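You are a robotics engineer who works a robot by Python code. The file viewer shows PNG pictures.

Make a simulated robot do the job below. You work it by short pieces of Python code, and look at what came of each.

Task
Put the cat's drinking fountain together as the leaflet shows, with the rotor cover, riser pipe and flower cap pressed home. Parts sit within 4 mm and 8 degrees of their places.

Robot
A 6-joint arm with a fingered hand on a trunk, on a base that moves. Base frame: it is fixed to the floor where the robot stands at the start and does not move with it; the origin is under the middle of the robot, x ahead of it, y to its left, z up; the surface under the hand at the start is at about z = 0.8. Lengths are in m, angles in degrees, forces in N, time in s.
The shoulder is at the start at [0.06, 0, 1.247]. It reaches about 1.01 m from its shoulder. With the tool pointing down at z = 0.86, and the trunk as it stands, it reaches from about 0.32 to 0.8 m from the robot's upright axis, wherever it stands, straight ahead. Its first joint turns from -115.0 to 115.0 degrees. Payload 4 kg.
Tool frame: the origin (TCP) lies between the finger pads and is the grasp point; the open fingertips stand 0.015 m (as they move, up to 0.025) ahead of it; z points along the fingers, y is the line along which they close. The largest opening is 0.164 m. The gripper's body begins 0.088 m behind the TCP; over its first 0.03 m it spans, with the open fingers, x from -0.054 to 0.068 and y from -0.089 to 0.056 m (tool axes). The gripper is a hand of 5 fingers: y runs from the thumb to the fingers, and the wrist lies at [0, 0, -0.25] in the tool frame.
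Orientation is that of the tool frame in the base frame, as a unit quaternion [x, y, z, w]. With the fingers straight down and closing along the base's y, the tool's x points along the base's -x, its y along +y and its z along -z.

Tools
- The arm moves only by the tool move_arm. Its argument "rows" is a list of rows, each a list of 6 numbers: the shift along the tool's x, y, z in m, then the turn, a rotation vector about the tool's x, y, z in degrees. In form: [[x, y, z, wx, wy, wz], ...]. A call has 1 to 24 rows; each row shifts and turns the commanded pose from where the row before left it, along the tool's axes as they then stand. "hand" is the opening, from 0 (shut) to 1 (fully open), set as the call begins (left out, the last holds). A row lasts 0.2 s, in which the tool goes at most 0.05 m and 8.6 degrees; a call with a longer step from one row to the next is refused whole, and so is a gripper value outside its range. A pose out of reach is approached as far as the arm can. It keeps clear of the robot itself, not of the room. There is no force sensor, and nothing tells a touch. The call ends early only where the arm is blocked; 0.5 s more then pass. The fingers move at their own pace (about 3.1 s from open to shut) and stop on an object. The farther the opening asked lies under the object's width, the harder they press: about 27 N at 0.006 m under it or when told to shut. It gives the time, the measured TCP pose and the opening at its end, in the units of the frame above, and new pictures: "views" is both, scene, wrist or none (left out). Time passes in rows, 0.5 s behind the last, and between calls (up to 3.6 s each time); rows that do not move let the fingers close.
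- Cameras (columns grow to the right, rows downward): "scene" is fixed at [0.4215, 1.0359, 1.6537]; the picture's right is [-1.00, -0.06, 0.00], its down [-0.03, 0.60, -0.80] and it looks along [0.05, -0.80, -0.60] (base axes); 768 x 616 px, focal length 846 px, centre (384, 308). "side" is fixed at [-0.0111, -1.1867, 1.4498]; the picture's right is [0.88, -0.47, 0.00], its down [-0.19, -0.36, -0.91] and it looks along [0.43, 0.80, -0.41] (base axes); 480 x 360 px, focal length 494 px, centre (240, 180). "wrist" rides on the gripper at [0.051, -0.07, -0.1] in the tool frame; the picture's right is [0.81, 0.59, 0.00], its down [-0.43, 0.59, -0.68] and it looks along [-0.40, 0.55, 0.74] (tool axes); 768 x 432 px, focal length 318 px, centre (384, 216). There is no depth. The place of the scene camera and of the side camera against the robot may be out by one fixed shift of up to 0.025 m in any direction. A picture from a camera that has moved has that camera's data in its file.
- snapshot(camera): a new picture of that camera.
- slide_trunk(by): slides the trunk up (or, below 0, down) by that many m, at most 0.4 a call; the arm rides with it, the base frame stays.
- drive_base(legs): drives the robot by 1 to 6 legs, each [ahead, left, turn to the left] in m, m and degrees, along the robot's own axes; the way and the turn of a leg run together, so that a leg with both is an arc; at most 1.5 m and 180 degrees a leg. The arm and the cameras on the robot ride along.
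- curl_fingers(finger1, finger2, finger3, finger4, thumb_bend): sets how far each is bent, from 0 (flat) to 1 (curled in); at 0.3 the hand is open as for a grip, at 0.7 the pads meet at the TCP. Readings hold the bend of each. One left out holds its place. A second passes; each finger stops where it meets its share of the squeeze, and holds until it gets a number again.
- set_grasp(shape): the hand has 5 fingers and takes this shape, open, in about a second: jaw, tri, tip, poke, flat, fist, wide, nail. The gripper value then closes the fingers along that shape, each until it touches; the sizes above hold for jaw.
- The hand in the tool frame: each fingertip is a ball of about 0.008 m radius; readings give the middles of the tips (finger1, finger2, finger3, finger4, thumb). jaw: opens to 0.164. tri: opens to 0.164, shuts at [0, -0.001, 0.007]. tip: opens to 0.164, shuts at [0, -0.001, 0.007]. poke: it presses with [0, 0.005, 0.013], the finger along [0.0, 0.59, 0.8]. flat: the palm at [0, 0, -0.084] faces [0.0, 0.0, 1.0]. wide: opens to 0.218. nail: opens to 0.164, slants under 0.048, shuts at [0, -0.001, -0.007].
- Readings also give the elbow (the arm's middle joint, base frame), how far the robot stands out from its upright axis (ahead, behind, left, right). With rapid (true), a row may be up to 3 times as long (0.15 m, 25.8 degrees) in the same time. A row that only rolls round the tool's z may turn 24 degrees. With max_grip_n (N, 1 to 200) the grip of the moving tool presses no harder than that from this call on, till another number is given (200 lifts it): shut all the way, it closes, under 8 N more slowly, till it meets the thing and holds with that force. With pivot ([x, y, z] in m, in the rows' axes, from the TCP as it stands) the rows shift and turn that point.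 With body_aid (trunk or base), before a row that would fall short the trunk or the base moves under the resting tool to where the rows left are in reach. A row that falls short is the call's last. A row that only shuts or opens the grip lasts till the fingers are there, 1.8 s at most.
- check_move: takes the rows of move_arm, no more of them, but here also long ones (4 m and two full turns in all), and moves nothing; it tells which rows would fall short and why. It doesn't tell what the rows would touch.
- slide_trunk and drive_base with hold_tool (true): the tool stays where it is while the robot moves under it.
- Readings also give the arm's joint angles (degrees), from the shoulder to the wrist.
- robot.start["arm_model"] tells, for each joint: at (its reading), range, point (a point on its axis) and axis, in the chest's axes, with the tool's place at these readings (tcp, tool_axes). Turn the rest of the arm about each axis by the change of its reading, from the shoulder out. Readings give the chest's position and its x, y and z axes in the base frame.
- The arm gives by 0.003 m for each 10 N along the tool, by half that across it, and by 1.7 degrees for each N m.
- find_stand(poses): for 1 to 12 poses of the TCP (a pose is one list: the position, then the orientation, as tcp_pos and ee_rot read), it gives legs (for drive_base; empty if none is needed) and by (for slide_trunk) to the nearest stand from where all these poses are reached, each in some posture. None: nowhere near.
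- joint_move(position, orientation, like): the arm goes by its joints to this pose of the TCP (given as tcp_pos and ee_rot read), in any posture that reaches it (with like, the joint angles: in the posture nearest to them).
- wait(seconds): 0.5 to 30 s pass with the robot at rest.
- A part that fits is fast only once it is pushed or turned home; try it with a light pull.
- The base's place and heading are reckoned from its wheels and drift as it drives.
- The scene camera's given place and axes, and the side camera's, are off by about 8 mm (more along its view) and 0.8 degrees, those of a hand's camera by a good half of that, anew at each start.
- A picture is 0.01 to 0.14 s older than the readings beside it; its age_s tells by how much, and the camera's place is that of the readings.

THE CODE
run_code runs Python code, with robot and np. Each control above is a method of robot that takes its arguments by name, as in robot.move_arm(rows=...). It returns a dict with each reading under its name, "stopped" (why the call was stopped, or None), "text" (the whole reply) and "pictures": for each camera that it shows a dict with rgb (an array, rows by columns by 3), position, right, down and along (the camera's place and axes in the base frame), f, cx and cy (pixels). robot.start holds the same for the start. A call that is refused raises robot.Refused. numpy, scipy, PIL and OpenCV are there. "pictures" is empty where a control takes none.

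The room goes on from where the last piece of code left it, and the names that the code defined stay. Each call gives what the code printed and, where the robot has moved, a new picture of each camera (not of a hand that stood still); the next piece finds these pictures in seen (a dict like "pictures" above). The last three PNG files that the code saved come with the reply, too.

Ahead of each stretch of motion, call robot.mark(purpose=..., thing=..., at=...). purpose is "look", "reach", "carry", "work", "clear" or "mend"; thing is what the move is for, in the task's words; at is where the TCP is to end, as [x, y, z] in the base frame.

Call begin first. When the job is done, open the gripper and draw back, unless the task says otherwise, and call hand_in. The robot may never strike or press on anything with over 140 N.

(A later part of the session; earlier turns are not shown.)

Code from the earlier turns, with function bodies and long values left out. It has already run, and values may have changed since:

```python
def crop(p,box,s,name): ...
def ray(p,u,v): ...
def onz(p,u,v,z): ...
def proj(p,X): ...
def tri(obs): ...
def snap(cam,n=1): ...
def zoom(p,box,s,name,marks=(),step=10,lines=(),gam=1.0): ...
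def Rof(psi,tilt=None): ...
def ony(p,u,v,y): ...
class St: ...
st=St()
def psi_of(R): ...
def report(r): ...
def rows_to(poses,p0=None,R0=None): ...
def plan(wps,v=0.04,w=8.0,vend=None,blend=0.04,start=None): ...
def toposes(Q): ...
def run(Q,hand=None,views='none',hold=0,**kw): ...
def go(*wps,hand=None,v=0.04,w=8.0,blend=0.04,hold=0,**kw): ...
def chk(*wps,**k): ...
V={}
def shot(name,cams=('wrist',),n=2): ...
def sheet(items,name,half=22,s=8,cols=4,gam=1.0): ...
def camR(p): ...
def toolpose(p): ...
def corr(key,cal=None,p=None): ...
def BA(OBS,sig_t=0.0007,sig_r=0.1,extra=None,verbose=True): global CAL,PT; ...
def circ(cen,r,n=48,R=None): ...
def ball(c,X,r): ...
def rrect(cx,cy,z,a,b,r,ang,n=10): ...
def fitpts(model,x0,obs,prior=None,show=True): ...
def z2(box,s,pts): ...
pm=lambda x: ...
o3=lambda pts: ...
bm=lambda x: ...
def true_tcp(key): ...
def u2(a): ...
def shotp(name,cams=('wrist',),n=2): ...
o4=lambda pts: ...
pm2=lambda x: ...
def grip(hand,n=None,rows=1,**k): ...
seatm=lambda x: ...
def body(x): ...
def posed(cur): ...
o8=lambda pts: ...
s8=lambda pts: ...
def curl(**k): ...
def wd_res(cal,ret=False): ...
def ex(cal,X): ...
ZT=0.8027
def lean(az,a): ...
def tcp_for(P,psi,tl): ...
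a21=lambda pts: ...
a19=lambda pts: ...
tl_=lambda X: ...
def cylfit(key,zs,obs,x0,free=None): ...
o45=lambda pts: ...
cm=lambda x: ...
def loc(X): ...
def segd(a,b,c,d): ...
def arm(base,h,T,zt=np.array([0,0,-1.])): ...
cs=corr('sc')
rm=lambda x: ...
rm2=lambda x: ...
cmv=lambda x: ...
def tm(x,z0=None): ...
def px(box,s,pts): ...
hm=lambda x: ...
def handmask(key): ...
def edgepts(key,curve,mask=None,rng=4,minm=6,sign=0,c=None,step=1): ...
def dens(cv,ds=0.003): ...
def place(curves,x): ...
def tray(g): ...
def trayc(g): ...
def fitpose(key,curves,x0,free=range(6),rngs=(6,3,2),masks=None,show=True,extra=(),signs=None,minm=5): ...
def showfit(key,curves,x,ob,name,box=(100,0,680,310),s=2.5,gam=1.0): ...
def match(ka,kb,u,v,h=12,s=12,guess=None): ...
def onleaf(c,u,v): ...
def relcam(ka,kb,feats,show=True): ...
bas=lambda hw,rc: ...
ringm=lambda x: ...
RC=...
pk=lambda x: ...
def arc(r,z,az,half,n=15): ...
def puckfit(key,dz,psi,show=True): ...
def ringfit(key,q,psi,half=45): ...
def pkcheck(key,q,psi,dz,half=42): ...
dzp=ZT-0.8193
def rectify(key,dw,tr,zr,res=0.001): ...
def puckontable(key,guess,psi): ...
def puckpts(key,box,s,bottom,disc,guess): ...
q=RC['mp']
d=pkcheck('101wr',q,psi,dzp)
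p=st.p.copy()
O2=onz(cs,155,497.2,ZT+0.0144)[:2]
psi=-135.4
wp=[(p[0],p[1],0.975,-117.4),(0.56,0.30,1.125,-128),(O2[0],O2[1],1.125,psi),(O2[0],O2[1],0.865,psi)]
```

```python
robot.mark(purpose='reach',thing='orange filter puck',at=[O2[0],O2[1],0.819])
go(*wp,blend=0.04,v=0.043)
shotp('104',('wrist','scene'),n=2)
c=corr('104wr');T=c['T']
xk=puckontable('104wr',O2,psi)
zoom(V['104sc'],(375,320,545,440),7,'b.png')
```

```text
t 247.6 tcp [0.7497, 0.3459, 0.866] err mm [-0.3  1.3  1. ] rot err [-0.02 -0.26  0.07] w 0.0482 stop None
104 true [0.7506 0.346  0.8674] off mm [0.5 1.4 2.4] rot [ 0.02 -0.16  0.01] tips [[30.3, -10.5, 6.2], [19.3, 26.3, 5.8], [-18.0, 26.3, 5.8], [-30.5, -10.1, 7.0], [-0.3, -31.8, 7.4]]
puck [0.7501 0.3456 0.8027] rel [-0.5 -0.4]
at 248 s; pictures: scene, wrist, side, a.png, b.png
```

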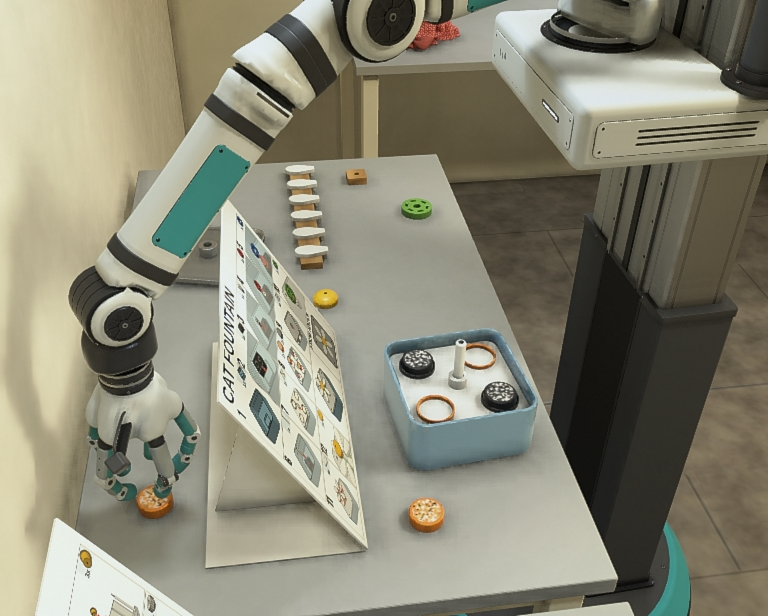

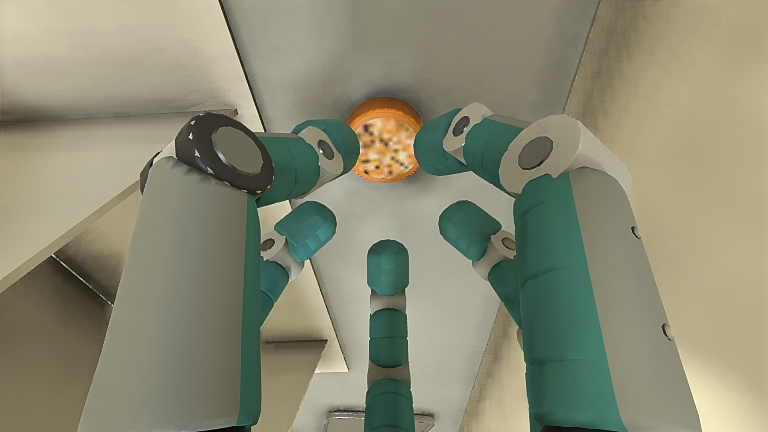

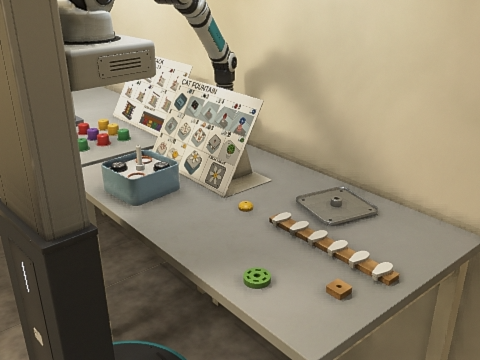

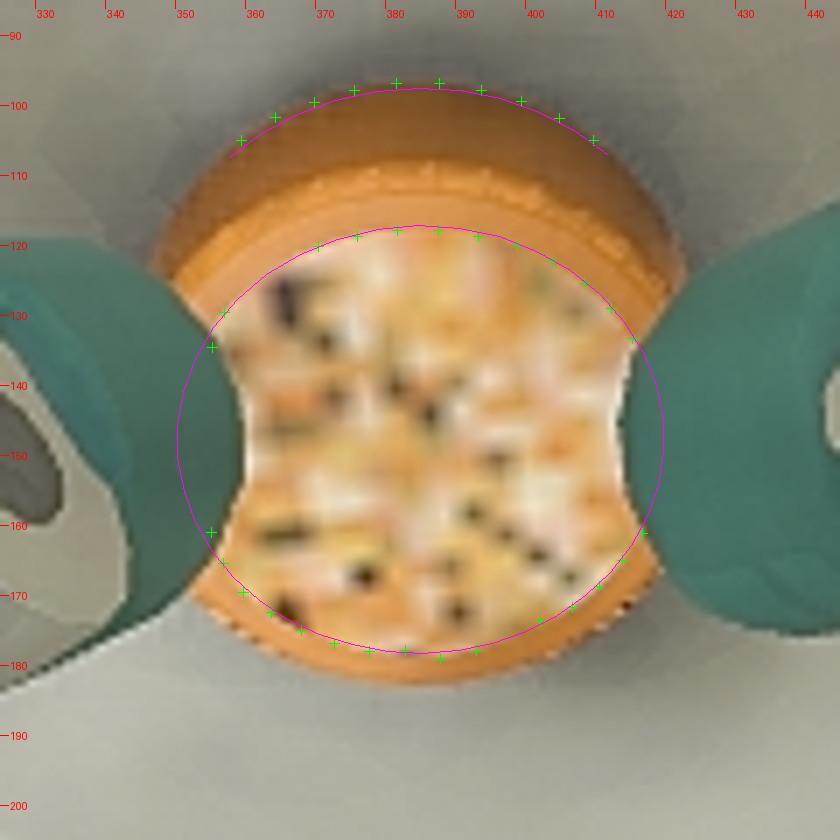

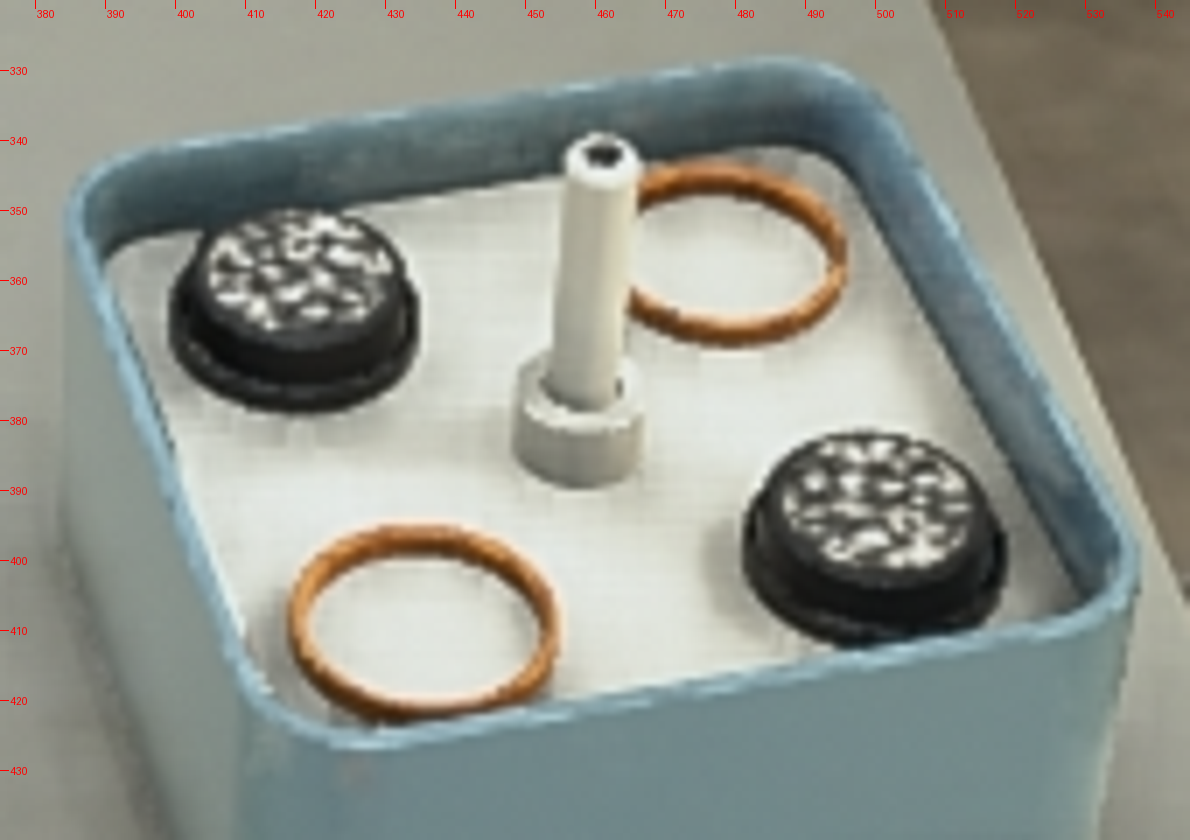

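```python
p=st.p.copy();q=p[:2]+xk[:2]-T[:2]
go((q[0],q[1],0.842,psi),(q[0],q[1],0.8178,psi),v=0.014,blend=0.005,hand=0.34)
shotp('105')
r=grip(0.0,10)
robot.mark(purpose='carry',thing='orange filter puck',at=[*RC['pp'],0.889])
go((q[0],q[1],0.85,psi),v=0.02)
shotp('106',('wrist','scene'))
sheet([('105wr',388,200),('106wr',388,200)],'a.png',half=65,s=5,cols=2,gam=0.9)
```

```text
t 249.0 tcp [0.7489, 0.3445, 0.8191] err mm [-0.6  0.3  1.3] rot err [-0.02 -0.26  0.07] w 0.0555 stop None
105 true [0.7503 0.3448 0.8199] off mm [0.8 0.6 2.1] rot [-0.1  -0.16  0.04] tips [[33.7, -10.3, 6.3], [21.0, 28.9, 5.5], [-20.9, 28.9, 6.0], [-34.3, -11.3, 6.4], [0.8, -36.3, 7.4]]
t 250.5 tcp [0.7489, 0.3445, 0.8191] err mm [-0.6  0.3  1.3] rot err [-0.02 -0.26  0.07] w 0.0389 stop None
tips [[25.8, -8.7, 5.3], [16.5, 23.3, 6.3], [-15.4, 22.3, 6.0], [-25.0, -8.0, 6.0], [-0.2, -26.0, 6.3]] [0.61, 0.6, 0.61, 0.61, 0.61]
t 251.7 tcp [0.7487, 0.3446, 0.8518] err mm [-0.8  0.4  1.8] rot err [ 0.02 -0.36  0.07] w 0.0389 stop None
106 true [0.7512 0.3445 0.8529] off mm [1.7 0.2 2.9] rot [-0.06 -0.36 -0.03] tips [[26.6, -8.5, 5.7], [16.1, 23.3, 4.9], [-15.4, 22.3, 6.0], [-25.0, -8.0, 6.0], [-0.2, -26.0, 6.3]]
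at 252 s; pictures: scene, wrist, side, a.png
```

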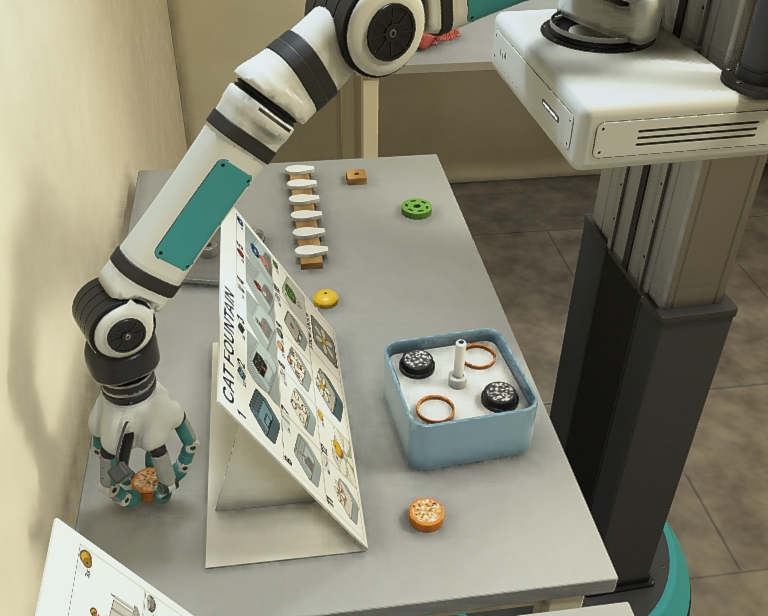

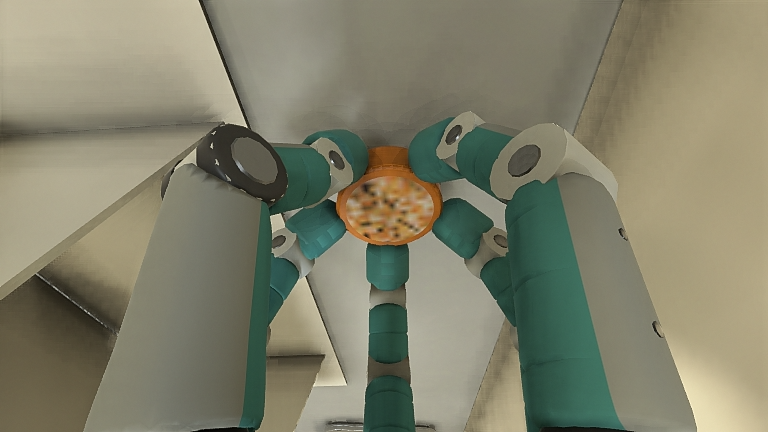

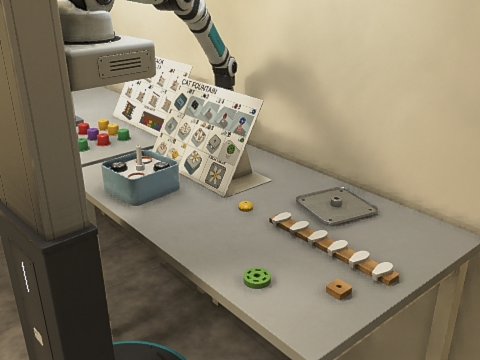

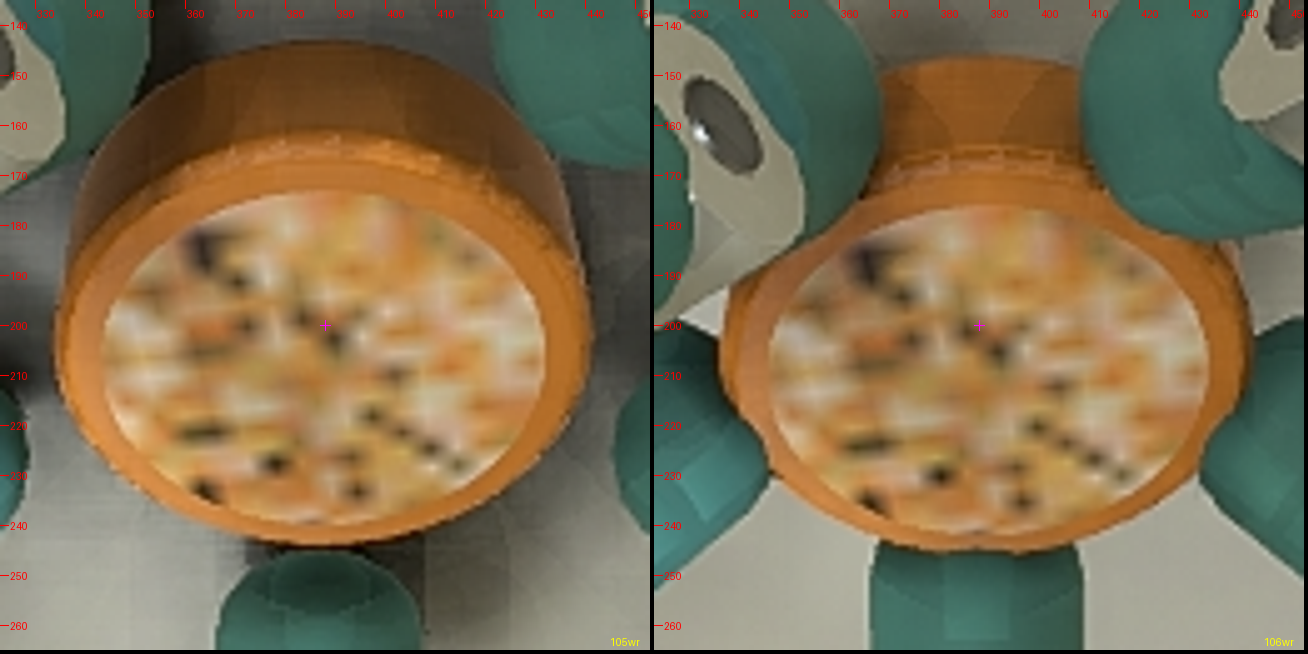

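```python
p=st.p.copy();q=RC['pp'];psi=-135.4
wp=[(p[0]+0.002,p[1],1.125,psi),(0.57,0.28,1.125,psi),(q[0]+0.004,q[1]+0.003,0.97,psi),(q[0],q[1],0.906,psi)]
chk(*wp,blend=0.045,v=0.042)
go(*wp,blend=0.045,v=0.042)
shotp('107',('wrist','scene'),n=2)
d=pkcheck('107wr',q,psi,dzp)
```

```text
20 every row is in reach
fingertips at the last pose, as now bent (base frame): [[0.416, 0.239, 0.9], [0.43, 0.21, 0.9], [0.407, 0.189, 0.9], [0.379, 0.204, 0.9], [0.384, 0.234, 0.9]]
t 256.2 tcp [0.4025, 0.2157, 0.9065] err mm [-0.7  0.5  0.5] rot err [-0.26  0.02  0.07] w 0.039 stop None
107 true [0.4024 0.2161 0.9074] off mm [-0.9  0.9  1.4] rot [-0.2   0.02  0.09] tips [[26.6, -8.5, 5.7], [16.1, 23.3, 4.9], [-15.4, 22.3, 6.0], [-25.0, -8.0, 6.0], [-0.2, -26.0, 6.3]]
puck-T [  1.1   0.  -16.6] ring-q [-1.9  0.1] move [-2.1 -0.9]
at 256 s; pictures: scene, wrist, side, a.png
```

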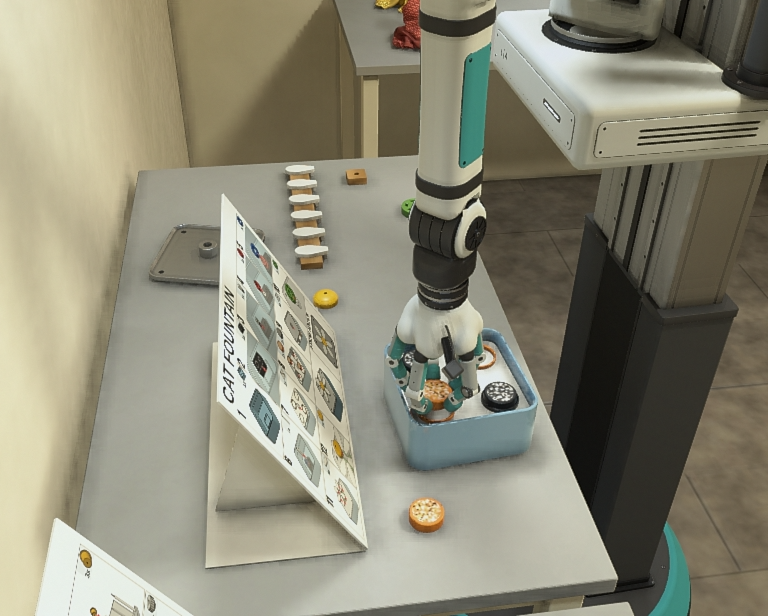

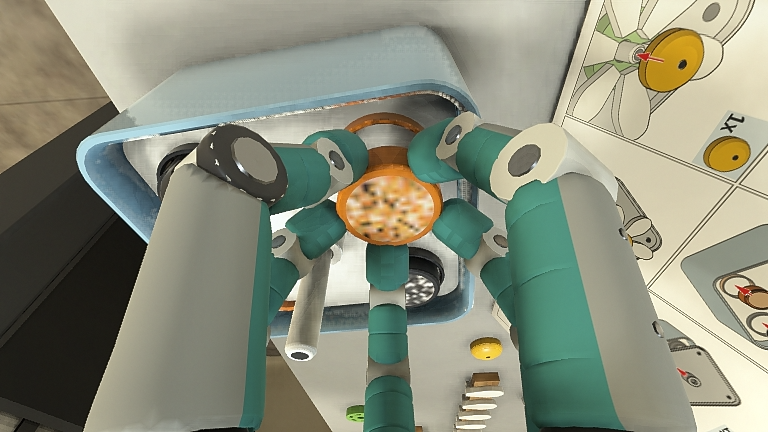

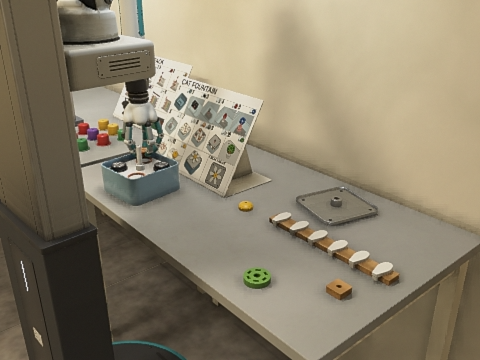

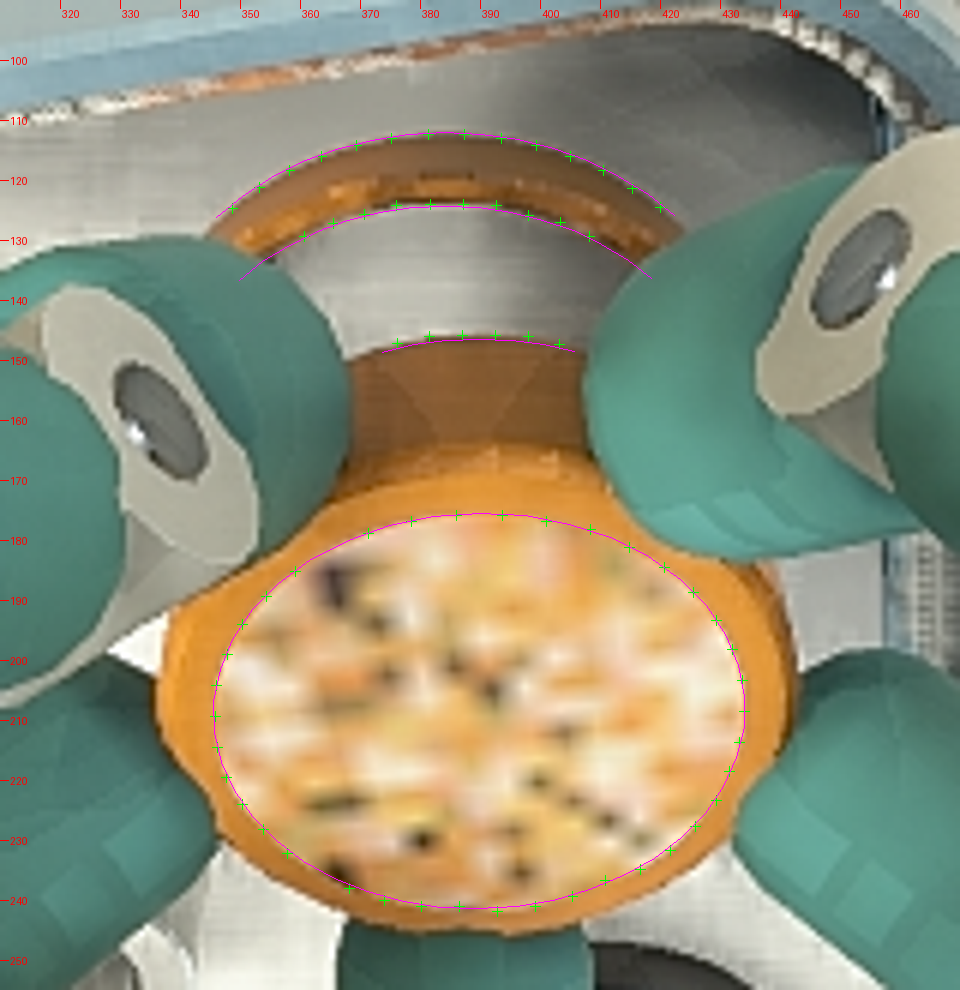

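```python
p=st.p.copy()
go((p[0]+d[0],p[1]+d[1],0.897,psi),(p[0]+d[0],p[1]+d[1],0.8878,psi),v=0.006,blend=0.003)
shotp('108',('wrist',),n=2)
sheet([('102wr',388,175),('108wr',388,175)],'a.png',half=70,s=5,cols=2,gam=0.8)
```

```text
t 257.4 tcp [0.3998, 0.2145, 0.8884] err mm [-1.4  0.1  0.6] rot err [-0.26  0.02  0.07] w 0.0392 stop None
108 true [0.4014 0.2144 0.8895] off mm [0.2 0.  1.7] rot [-0.17  0.03  0.1 ] tips [[26.7, -8.2, 6.0], [16.1, 23.3, 4.9], [-15.4, 22.3, 6.0], [-25.0, -8.0, 6.0], [0.6, -27.4, 6.5]]
at 257 s; pictures: scene, wrist, side, a.png
```

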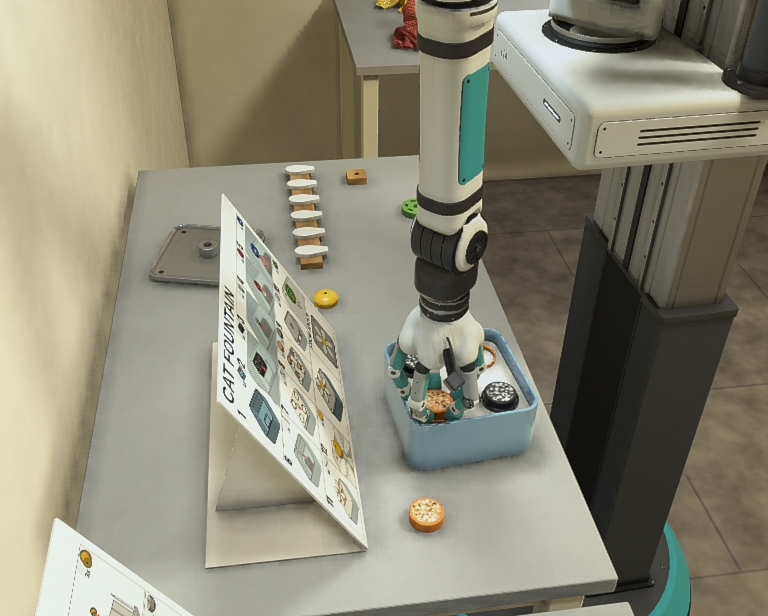

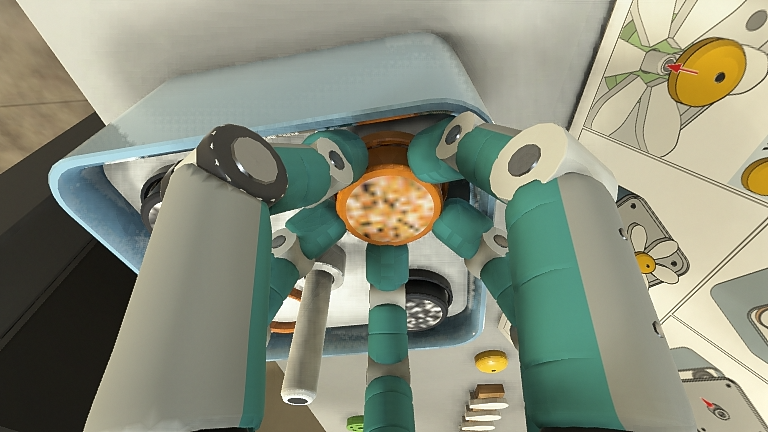

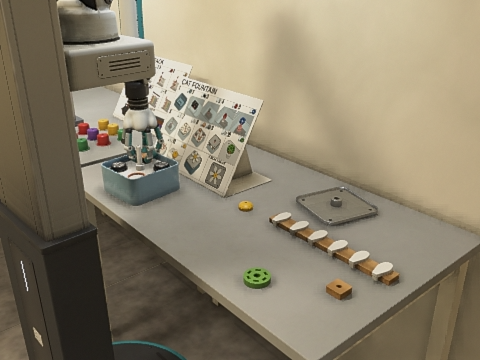

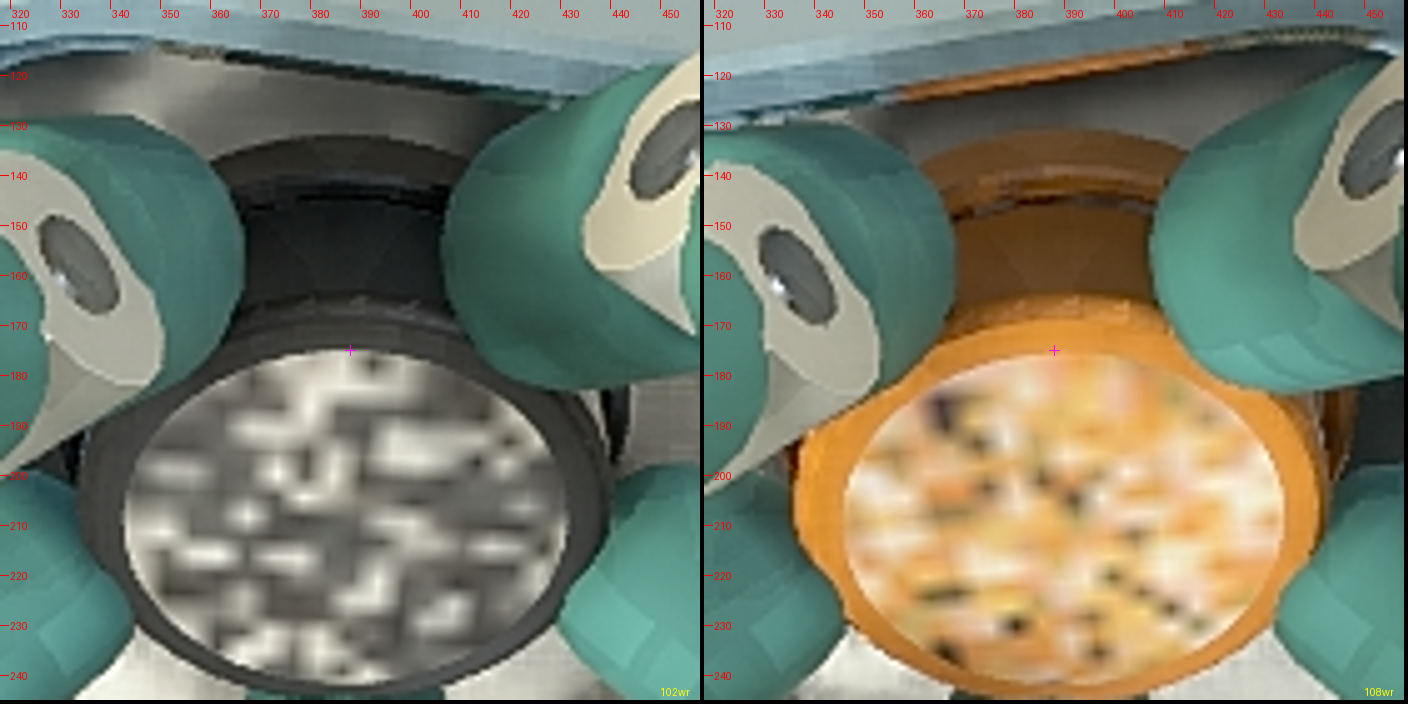

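```python
p=st.p.copy()
robot.mark(purpose='clear',thing='orange filter puck',at=[p[0],p[1],0.933])
grip(0.29,10)
shot('109',('wrist',))
r=robot.slide_trunk(by=0.045);st.p=st.p+np.array([0,0,0.045]);report(r);print(r['chest position'])
shotp('110',('wrist','scene'))
sheet([('109wr',388,180),('110wr',388,140)],'a.png',half=75,s=4.5,cols=2,gam=0.8)
O1=onz(cs,426.7,511.3,ZT+0.0144)[:2];print(O1,PT['or1t'])
zoom(V['110sc'],(400,485,455,540),8,'b.png',marks=[(426.7,511.3)])
```

```text
t 258.8 tcp [0.3995, 0.214, 0.8885] err mm [-1.7 -0.4  0.7] rot err [-0.32 -0.13  0.07] w 0.0468 stop None
tips [[29.2, -10.5, 5.7], [18.3, 25.1, 5.9], [-18.1, 24.2, 6.4], [-28.7, -9.3, 5.7], [-0.5, -31.4, 6.3]] [0.59, 0.59, 0.59, 0.59, 0.59]
t 259.9 tcp [0.4009, 0.2149, 0.9328] err mm [-0.3  0.5 -0. ] rot err [-0.26  0.02  0.07] w 0.0476 stop None
[0.1611, -0.0774, 1.4303]
110 true [0.3989 0.2148 0.934 ] off mm [-2.3  0.4  1.2] rot [-0.17 -0.04  0.11] tips [[29.5, -9.8, 7.1], [19.3, 24.9, 5.5], [-18.0, 25.4, 6.4], [-30.5, -10.7, 6.2], [0.2, -32.3, 6.7]]
[0.41   0.3411] [0.4261 0.3351 0.8178]
at 260 s; pictures: scene, wrist, side, a.png, b.png
```

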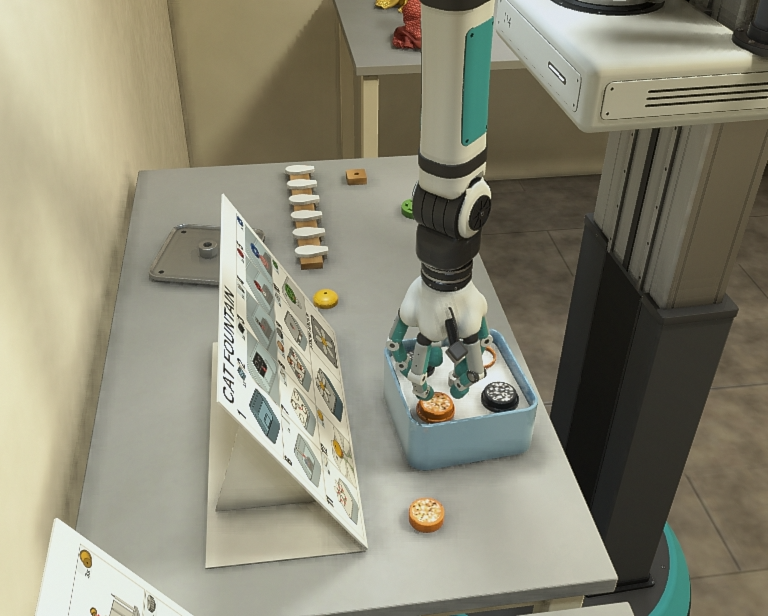

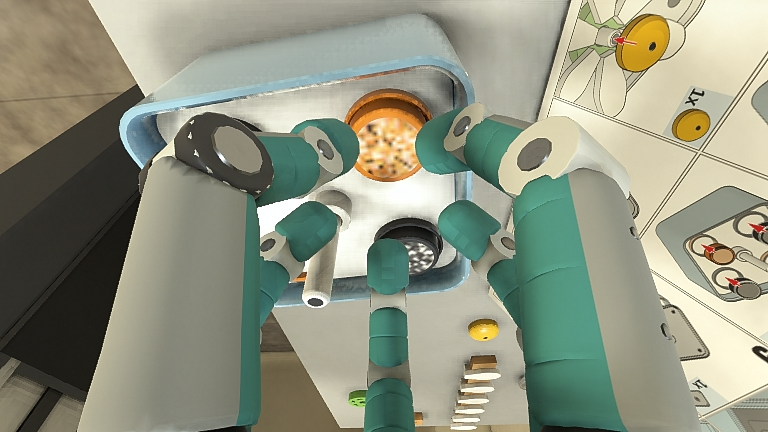

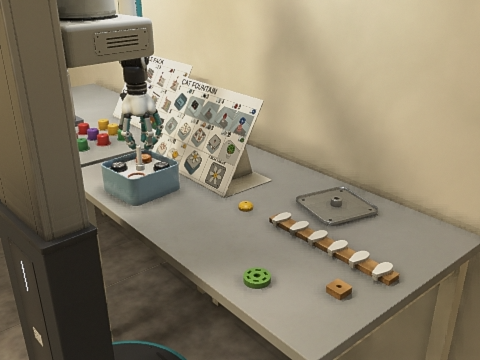

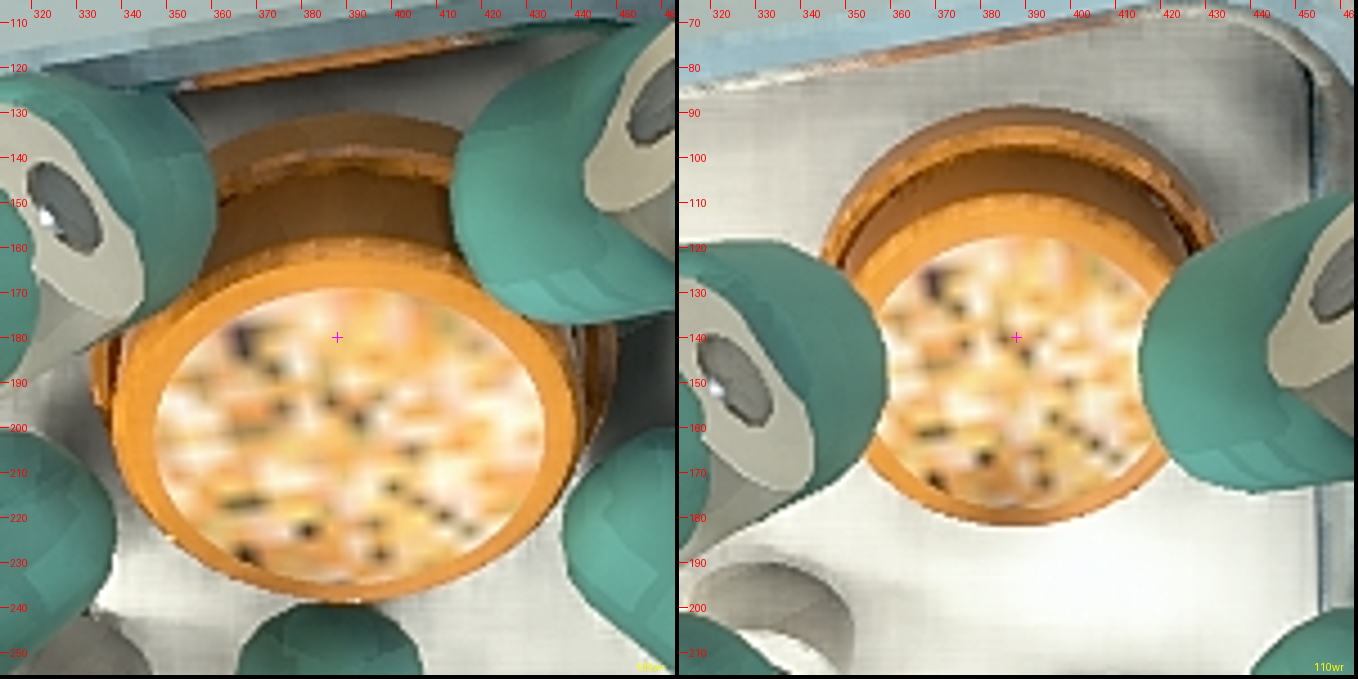

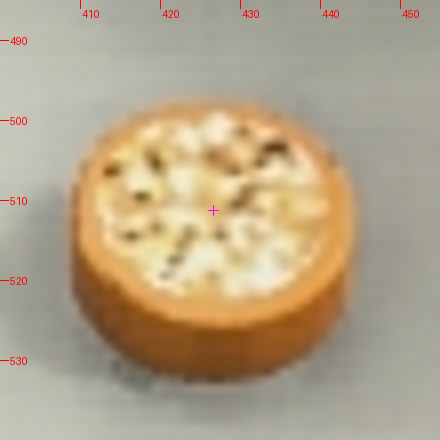

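```python
robot.mark(purpose='reach',thing='orange filter puck',at=[O1[0],O1[1],0.819])
p=st.p.copy();psi=-99.4
wp=[(p[0]+0.004,p[1]+0.03,0.936,-134),(O1[0],O1[1]+0.002,0.93,psi),(O1[0],O1[1]+0.0005,0.865,psi)]
chk(*wp,blend=0.035,v=0.035)
go(*wp,blend=0.035,v=0.035,hand=0.34)
shotp('111',('wrist','scene'),n=2)
c=corr('111wr');T=c['T']
xk=puckontable('111wr',O1,psi)
```

```text
8 every row is in reach
fingertips at the last pose, as now bent (base frame): [[0.405, 0.373, 0.858], [0.437, 0.356, 0.859], [0.432, 0.319, 0.858], [0.395, 0.313, 0.859], [0.378, 0.347, 0.858]]
t 262.0 tcp [0.4096, 0.3407, 0.8649] err mm [-0.4 -0.9 -0.1] rot err [-0.19 -0.31 -0.09] w 0.0551 stop None
111 true [0.4094 0.3415 0.8652] off mm [-0.6 -0.   0.2] rot [-0.18 -0.23 -0.2 ] tips [[33.9, -10.9, 6.5], [20.8, 29.6, 6.4], [-21.6, 28.7, 7.0], [-33.9, -10.8, 5.9], [0.9, -35.6, 7.5]]
puck [0.4076 0.3412 0.8027] rel [-1.8 -0.4]
at 262 s; pictures: scene, wrist, side, a.png
```

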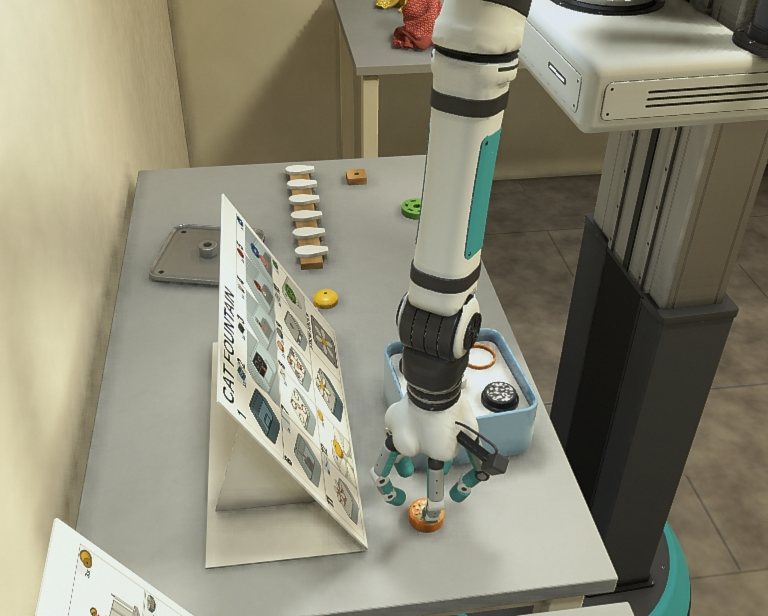

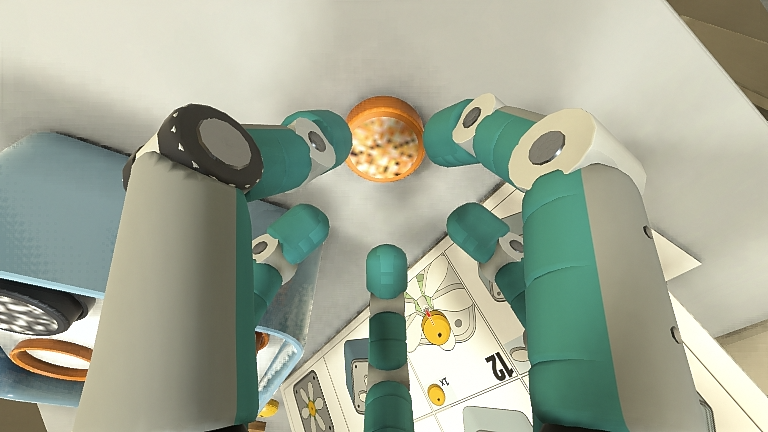

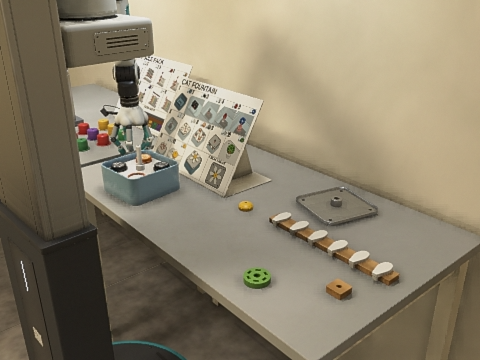

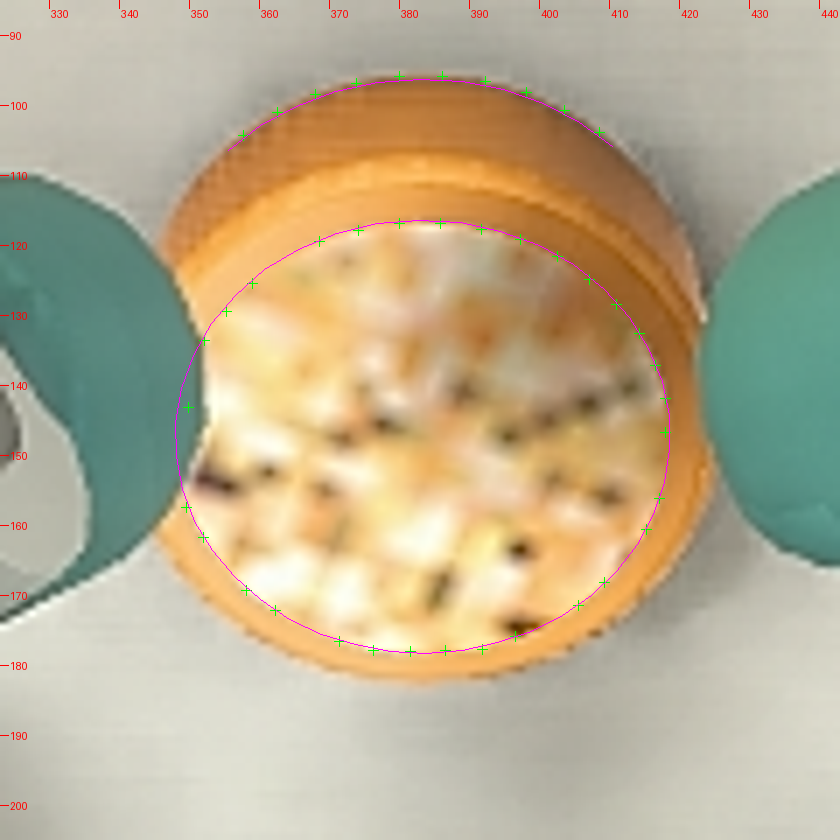

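```python
p=st.p.copy();q=p[:2]+xk[:2]-T[:2]
go((q[0],q[1],0.842,psi),(q[0],q[1],0.8186,psi),v=0.016,blend=0.005)
shotp('112')
r=grip(0.0,10)
robot.mark(purpose='carry',thing='orange filter puck',at=[*RC['mm'],0.889])
go((q[0],q[1],0.85,psi),v=0.02)
shotp('113',('wrist','scene'))
sheet([('112wr',388,200),('113wr',388,200)],'a.png',half=65,s=5,cols=2,gam=0.9)
p=st.p.copy();q=RC['mm']
wp=[(p[0],p[1],0.972,psi),(q[0]+0.001,q[1]+0.002,0.975,psi),(q[0],q[1],0.906,psi)]
chk(*wp,(q[0],q[1],0.888,psi),blend=0.025,v=0.035)
```

```text
t 263.3 tcp [0.408, 0.3425, 0.8188] err mm [-0.2  1.3  0.2] rot err [-0.19 -0.31 -0.09] w 0.0551 stop None
112 true [0.4087 0.3408 0.8202] off mm [ 0.5 -0.4  1.6] rot [-0.03 -0.28 -0.13] tips [[33.9, -10.9, 6.5], [20.8, 29.6, 6.4], [-21.6, 28.7, 7.0], [-33.9, -10.8, 5.9], [0.9, -35.6, 7.5]]
t 264.8 tcp [0.408, 0.3422, 0.8188] err mm [-0.2  1.   0.2] rot err [-0.19 -0.31 -0.09] w 0.0386 stop None
tips [[25.3, -8.2, 6.8], [15.2, 22.6, 6.2], [-16.3, 21.9, 6.7], [-26.1, -9.1, 5.9], [-0.7, -28.7, 8.1]] [0.61, 0.61, 0.61, 0.6, 0.6]
t 266.0 tcp [0.4073, 0.3407, 0.8509] err mm [-0.9 -0.5  0.9] rot err [-0.03 -0.32 -0.09] w 0.0389 stop None
113 true [0.4074 0.3411 0.8514] off mm [-0.8 -0.1  1.4] rot [-0.1  -0.24 -0.07] tips [[25.3, -8.2, 6.8], [15.2, 22.6, 6.2], [-16.3, 21.9, 6.7], [-26.1, -9.1, 5.9], [-0.7, -28.7, 8.1]]
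14 every row is in reach
fingertips at the last pose, as now bent (base frame): [[0.341, 0.129, 0.881], [0.369, 0.113, 0.882], [0.364, 0.083, 0.881], [0.331, 0.078, 0.882], [0.317, 0.107, 0.881]]
at 266 s; pictures: scene, wrist, side, a.png
```

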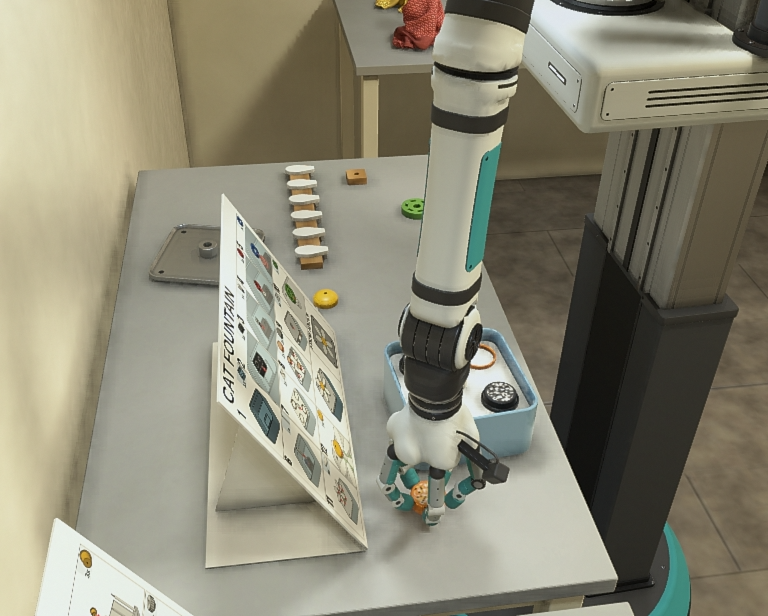

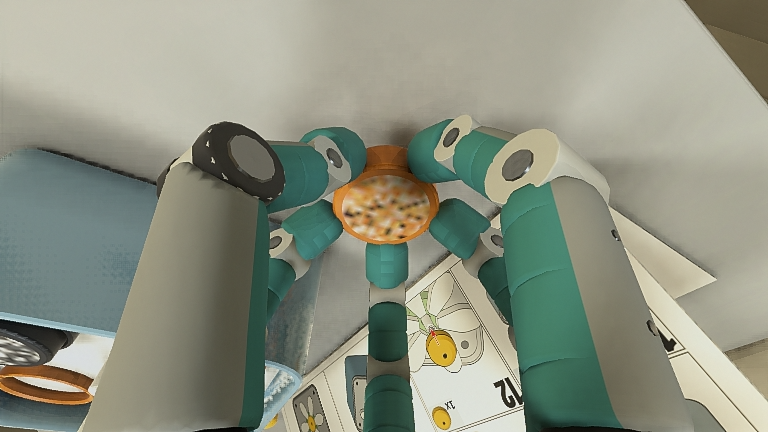

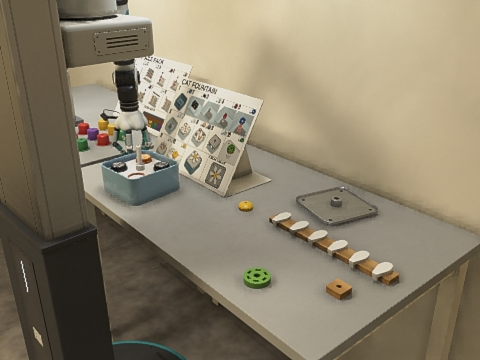

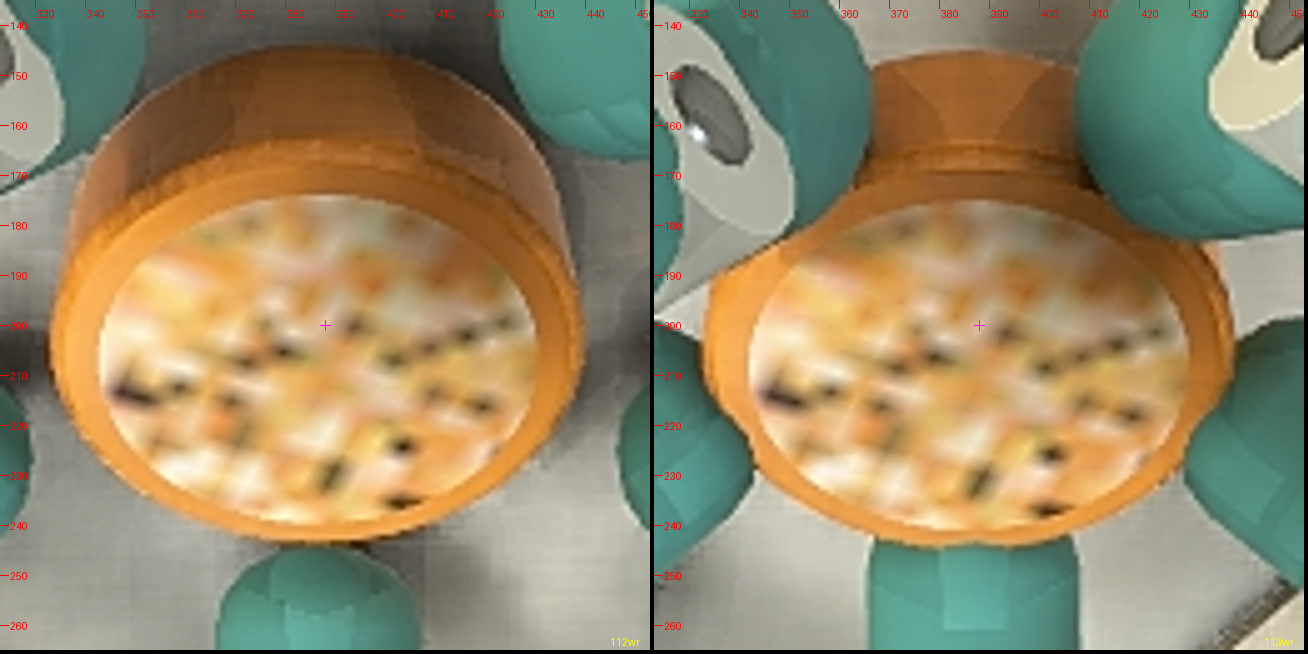

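```python
go(*wp,blend=0.025,v=0.035)
shotp('114',('wrist','scene'),n=2)
d=pkcheck('114wr',q,psi,dzp)
```

```text
t 269.2 tcp [0.3452, 0.1001, 0.9072] err mm [-0.1 -1.8  1.2] rot err [-0.42 -0.21 -0.17] w 0.0389 stop None
114 true [0.347  0.0998 0.9084] off mm [ 1.7 -2.1  2.4] rot [-0.43 -0.35 -0.11] tips [[24.8, -8.9, 7.3], [15.4, 22.4, 5.2], [-16.3, 21.9, 6.7], [-26.1, -9.1, 5.9], [-0.7, -28.7, 8.1]]
puck-T [ -0.5  -0.1 -16.6] ring-q [ 0.4 -0.6] move [-0.7  1.6]
at 269 s; pictures: scene, wrist, side, a.png
```

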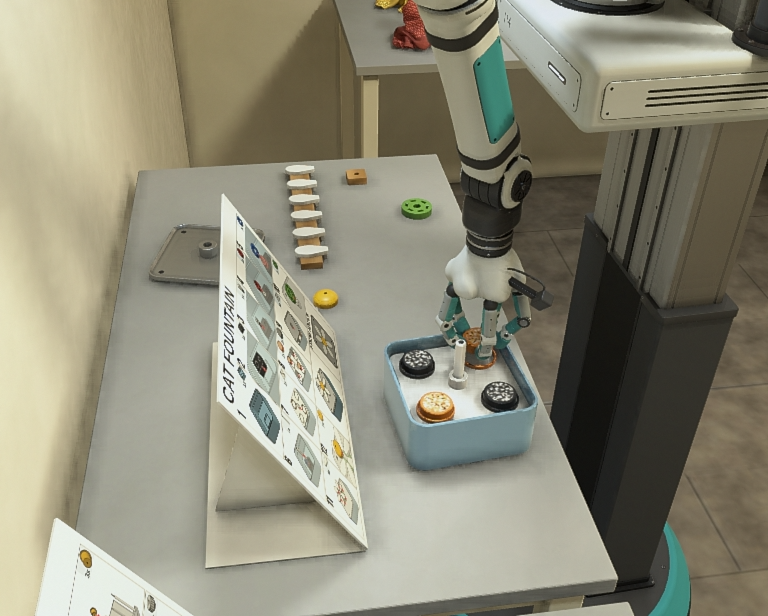

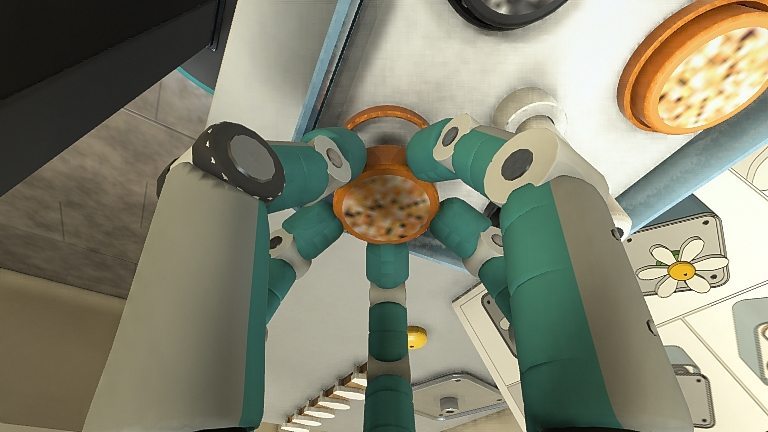

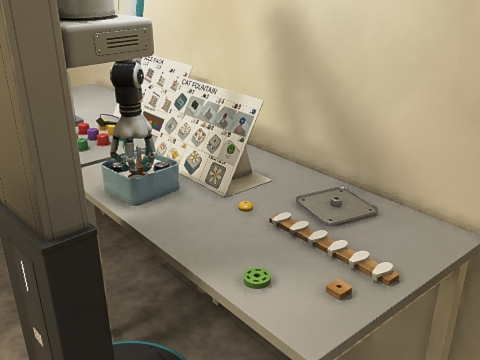

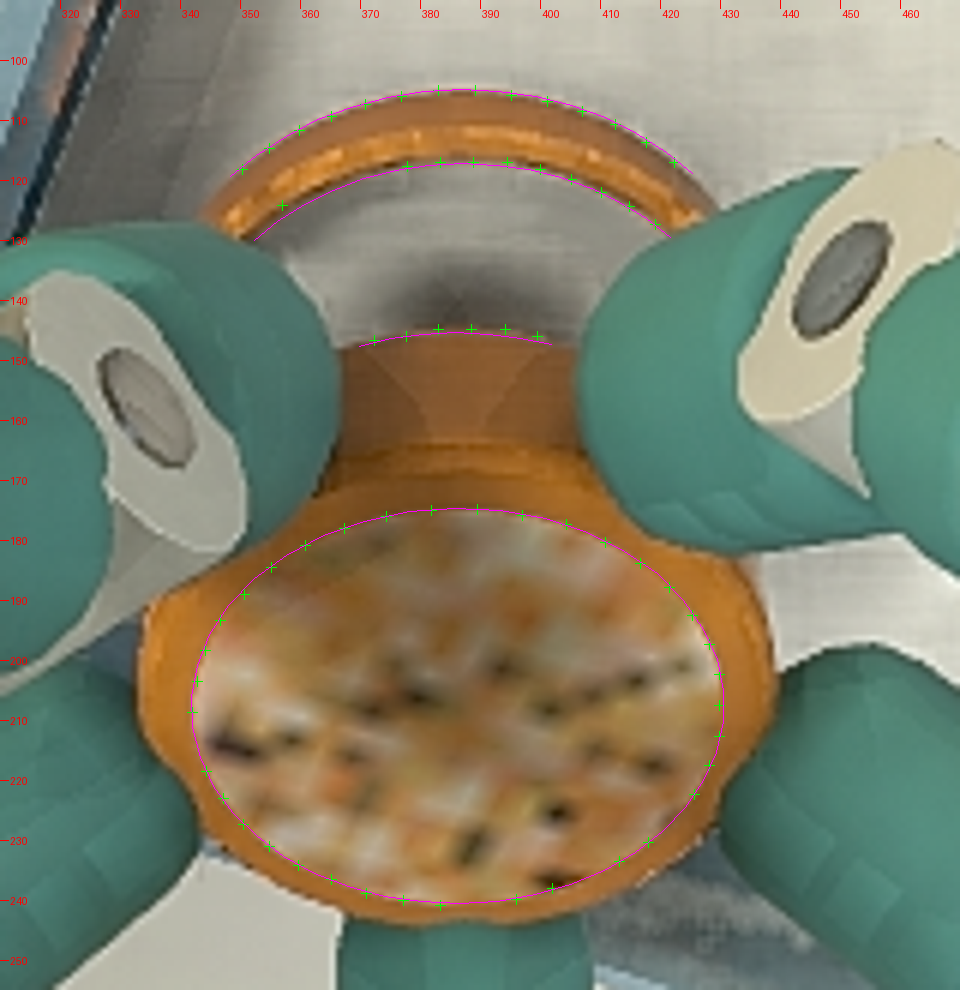

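```python
p=st.p.copy();d=d+0.0005*u2(psi-126)
go((p[0]+d[0],p[1]+d[1],0.897,psi),(p[0]+d[0],p[1]+d[1],0.8874,psi),v=0.006,blend=0.003)
shotp('115',('wrist',),n=2)
sheet([('108wr',388,175),('115wr',388,175)],'a.png',half=70,s=5,cols=2,gam=0.8)
```

```text
t 271.1 tcp [0.345, 0.1034, 0.8892] err mm [ 0.8 -0.4  1.8] rot err [-0.1  -0.24 -0.09] w 0.0389 stop None
115 true [0.3441 0.1038 0.8886] off mm [-0.1 -0.1  1.2] rot [ 0.   -0.15 -0.1 ] tips [[26.4, -7.9, 7.0], [15.4, 22.4, 5.2], [-16.3, 21.9, 6.7], [-26.1, -9.1, 5.9], [0.0, -27.3, 7.7]]
at 271 s; pictures: scene, wrist, side, a.png
```

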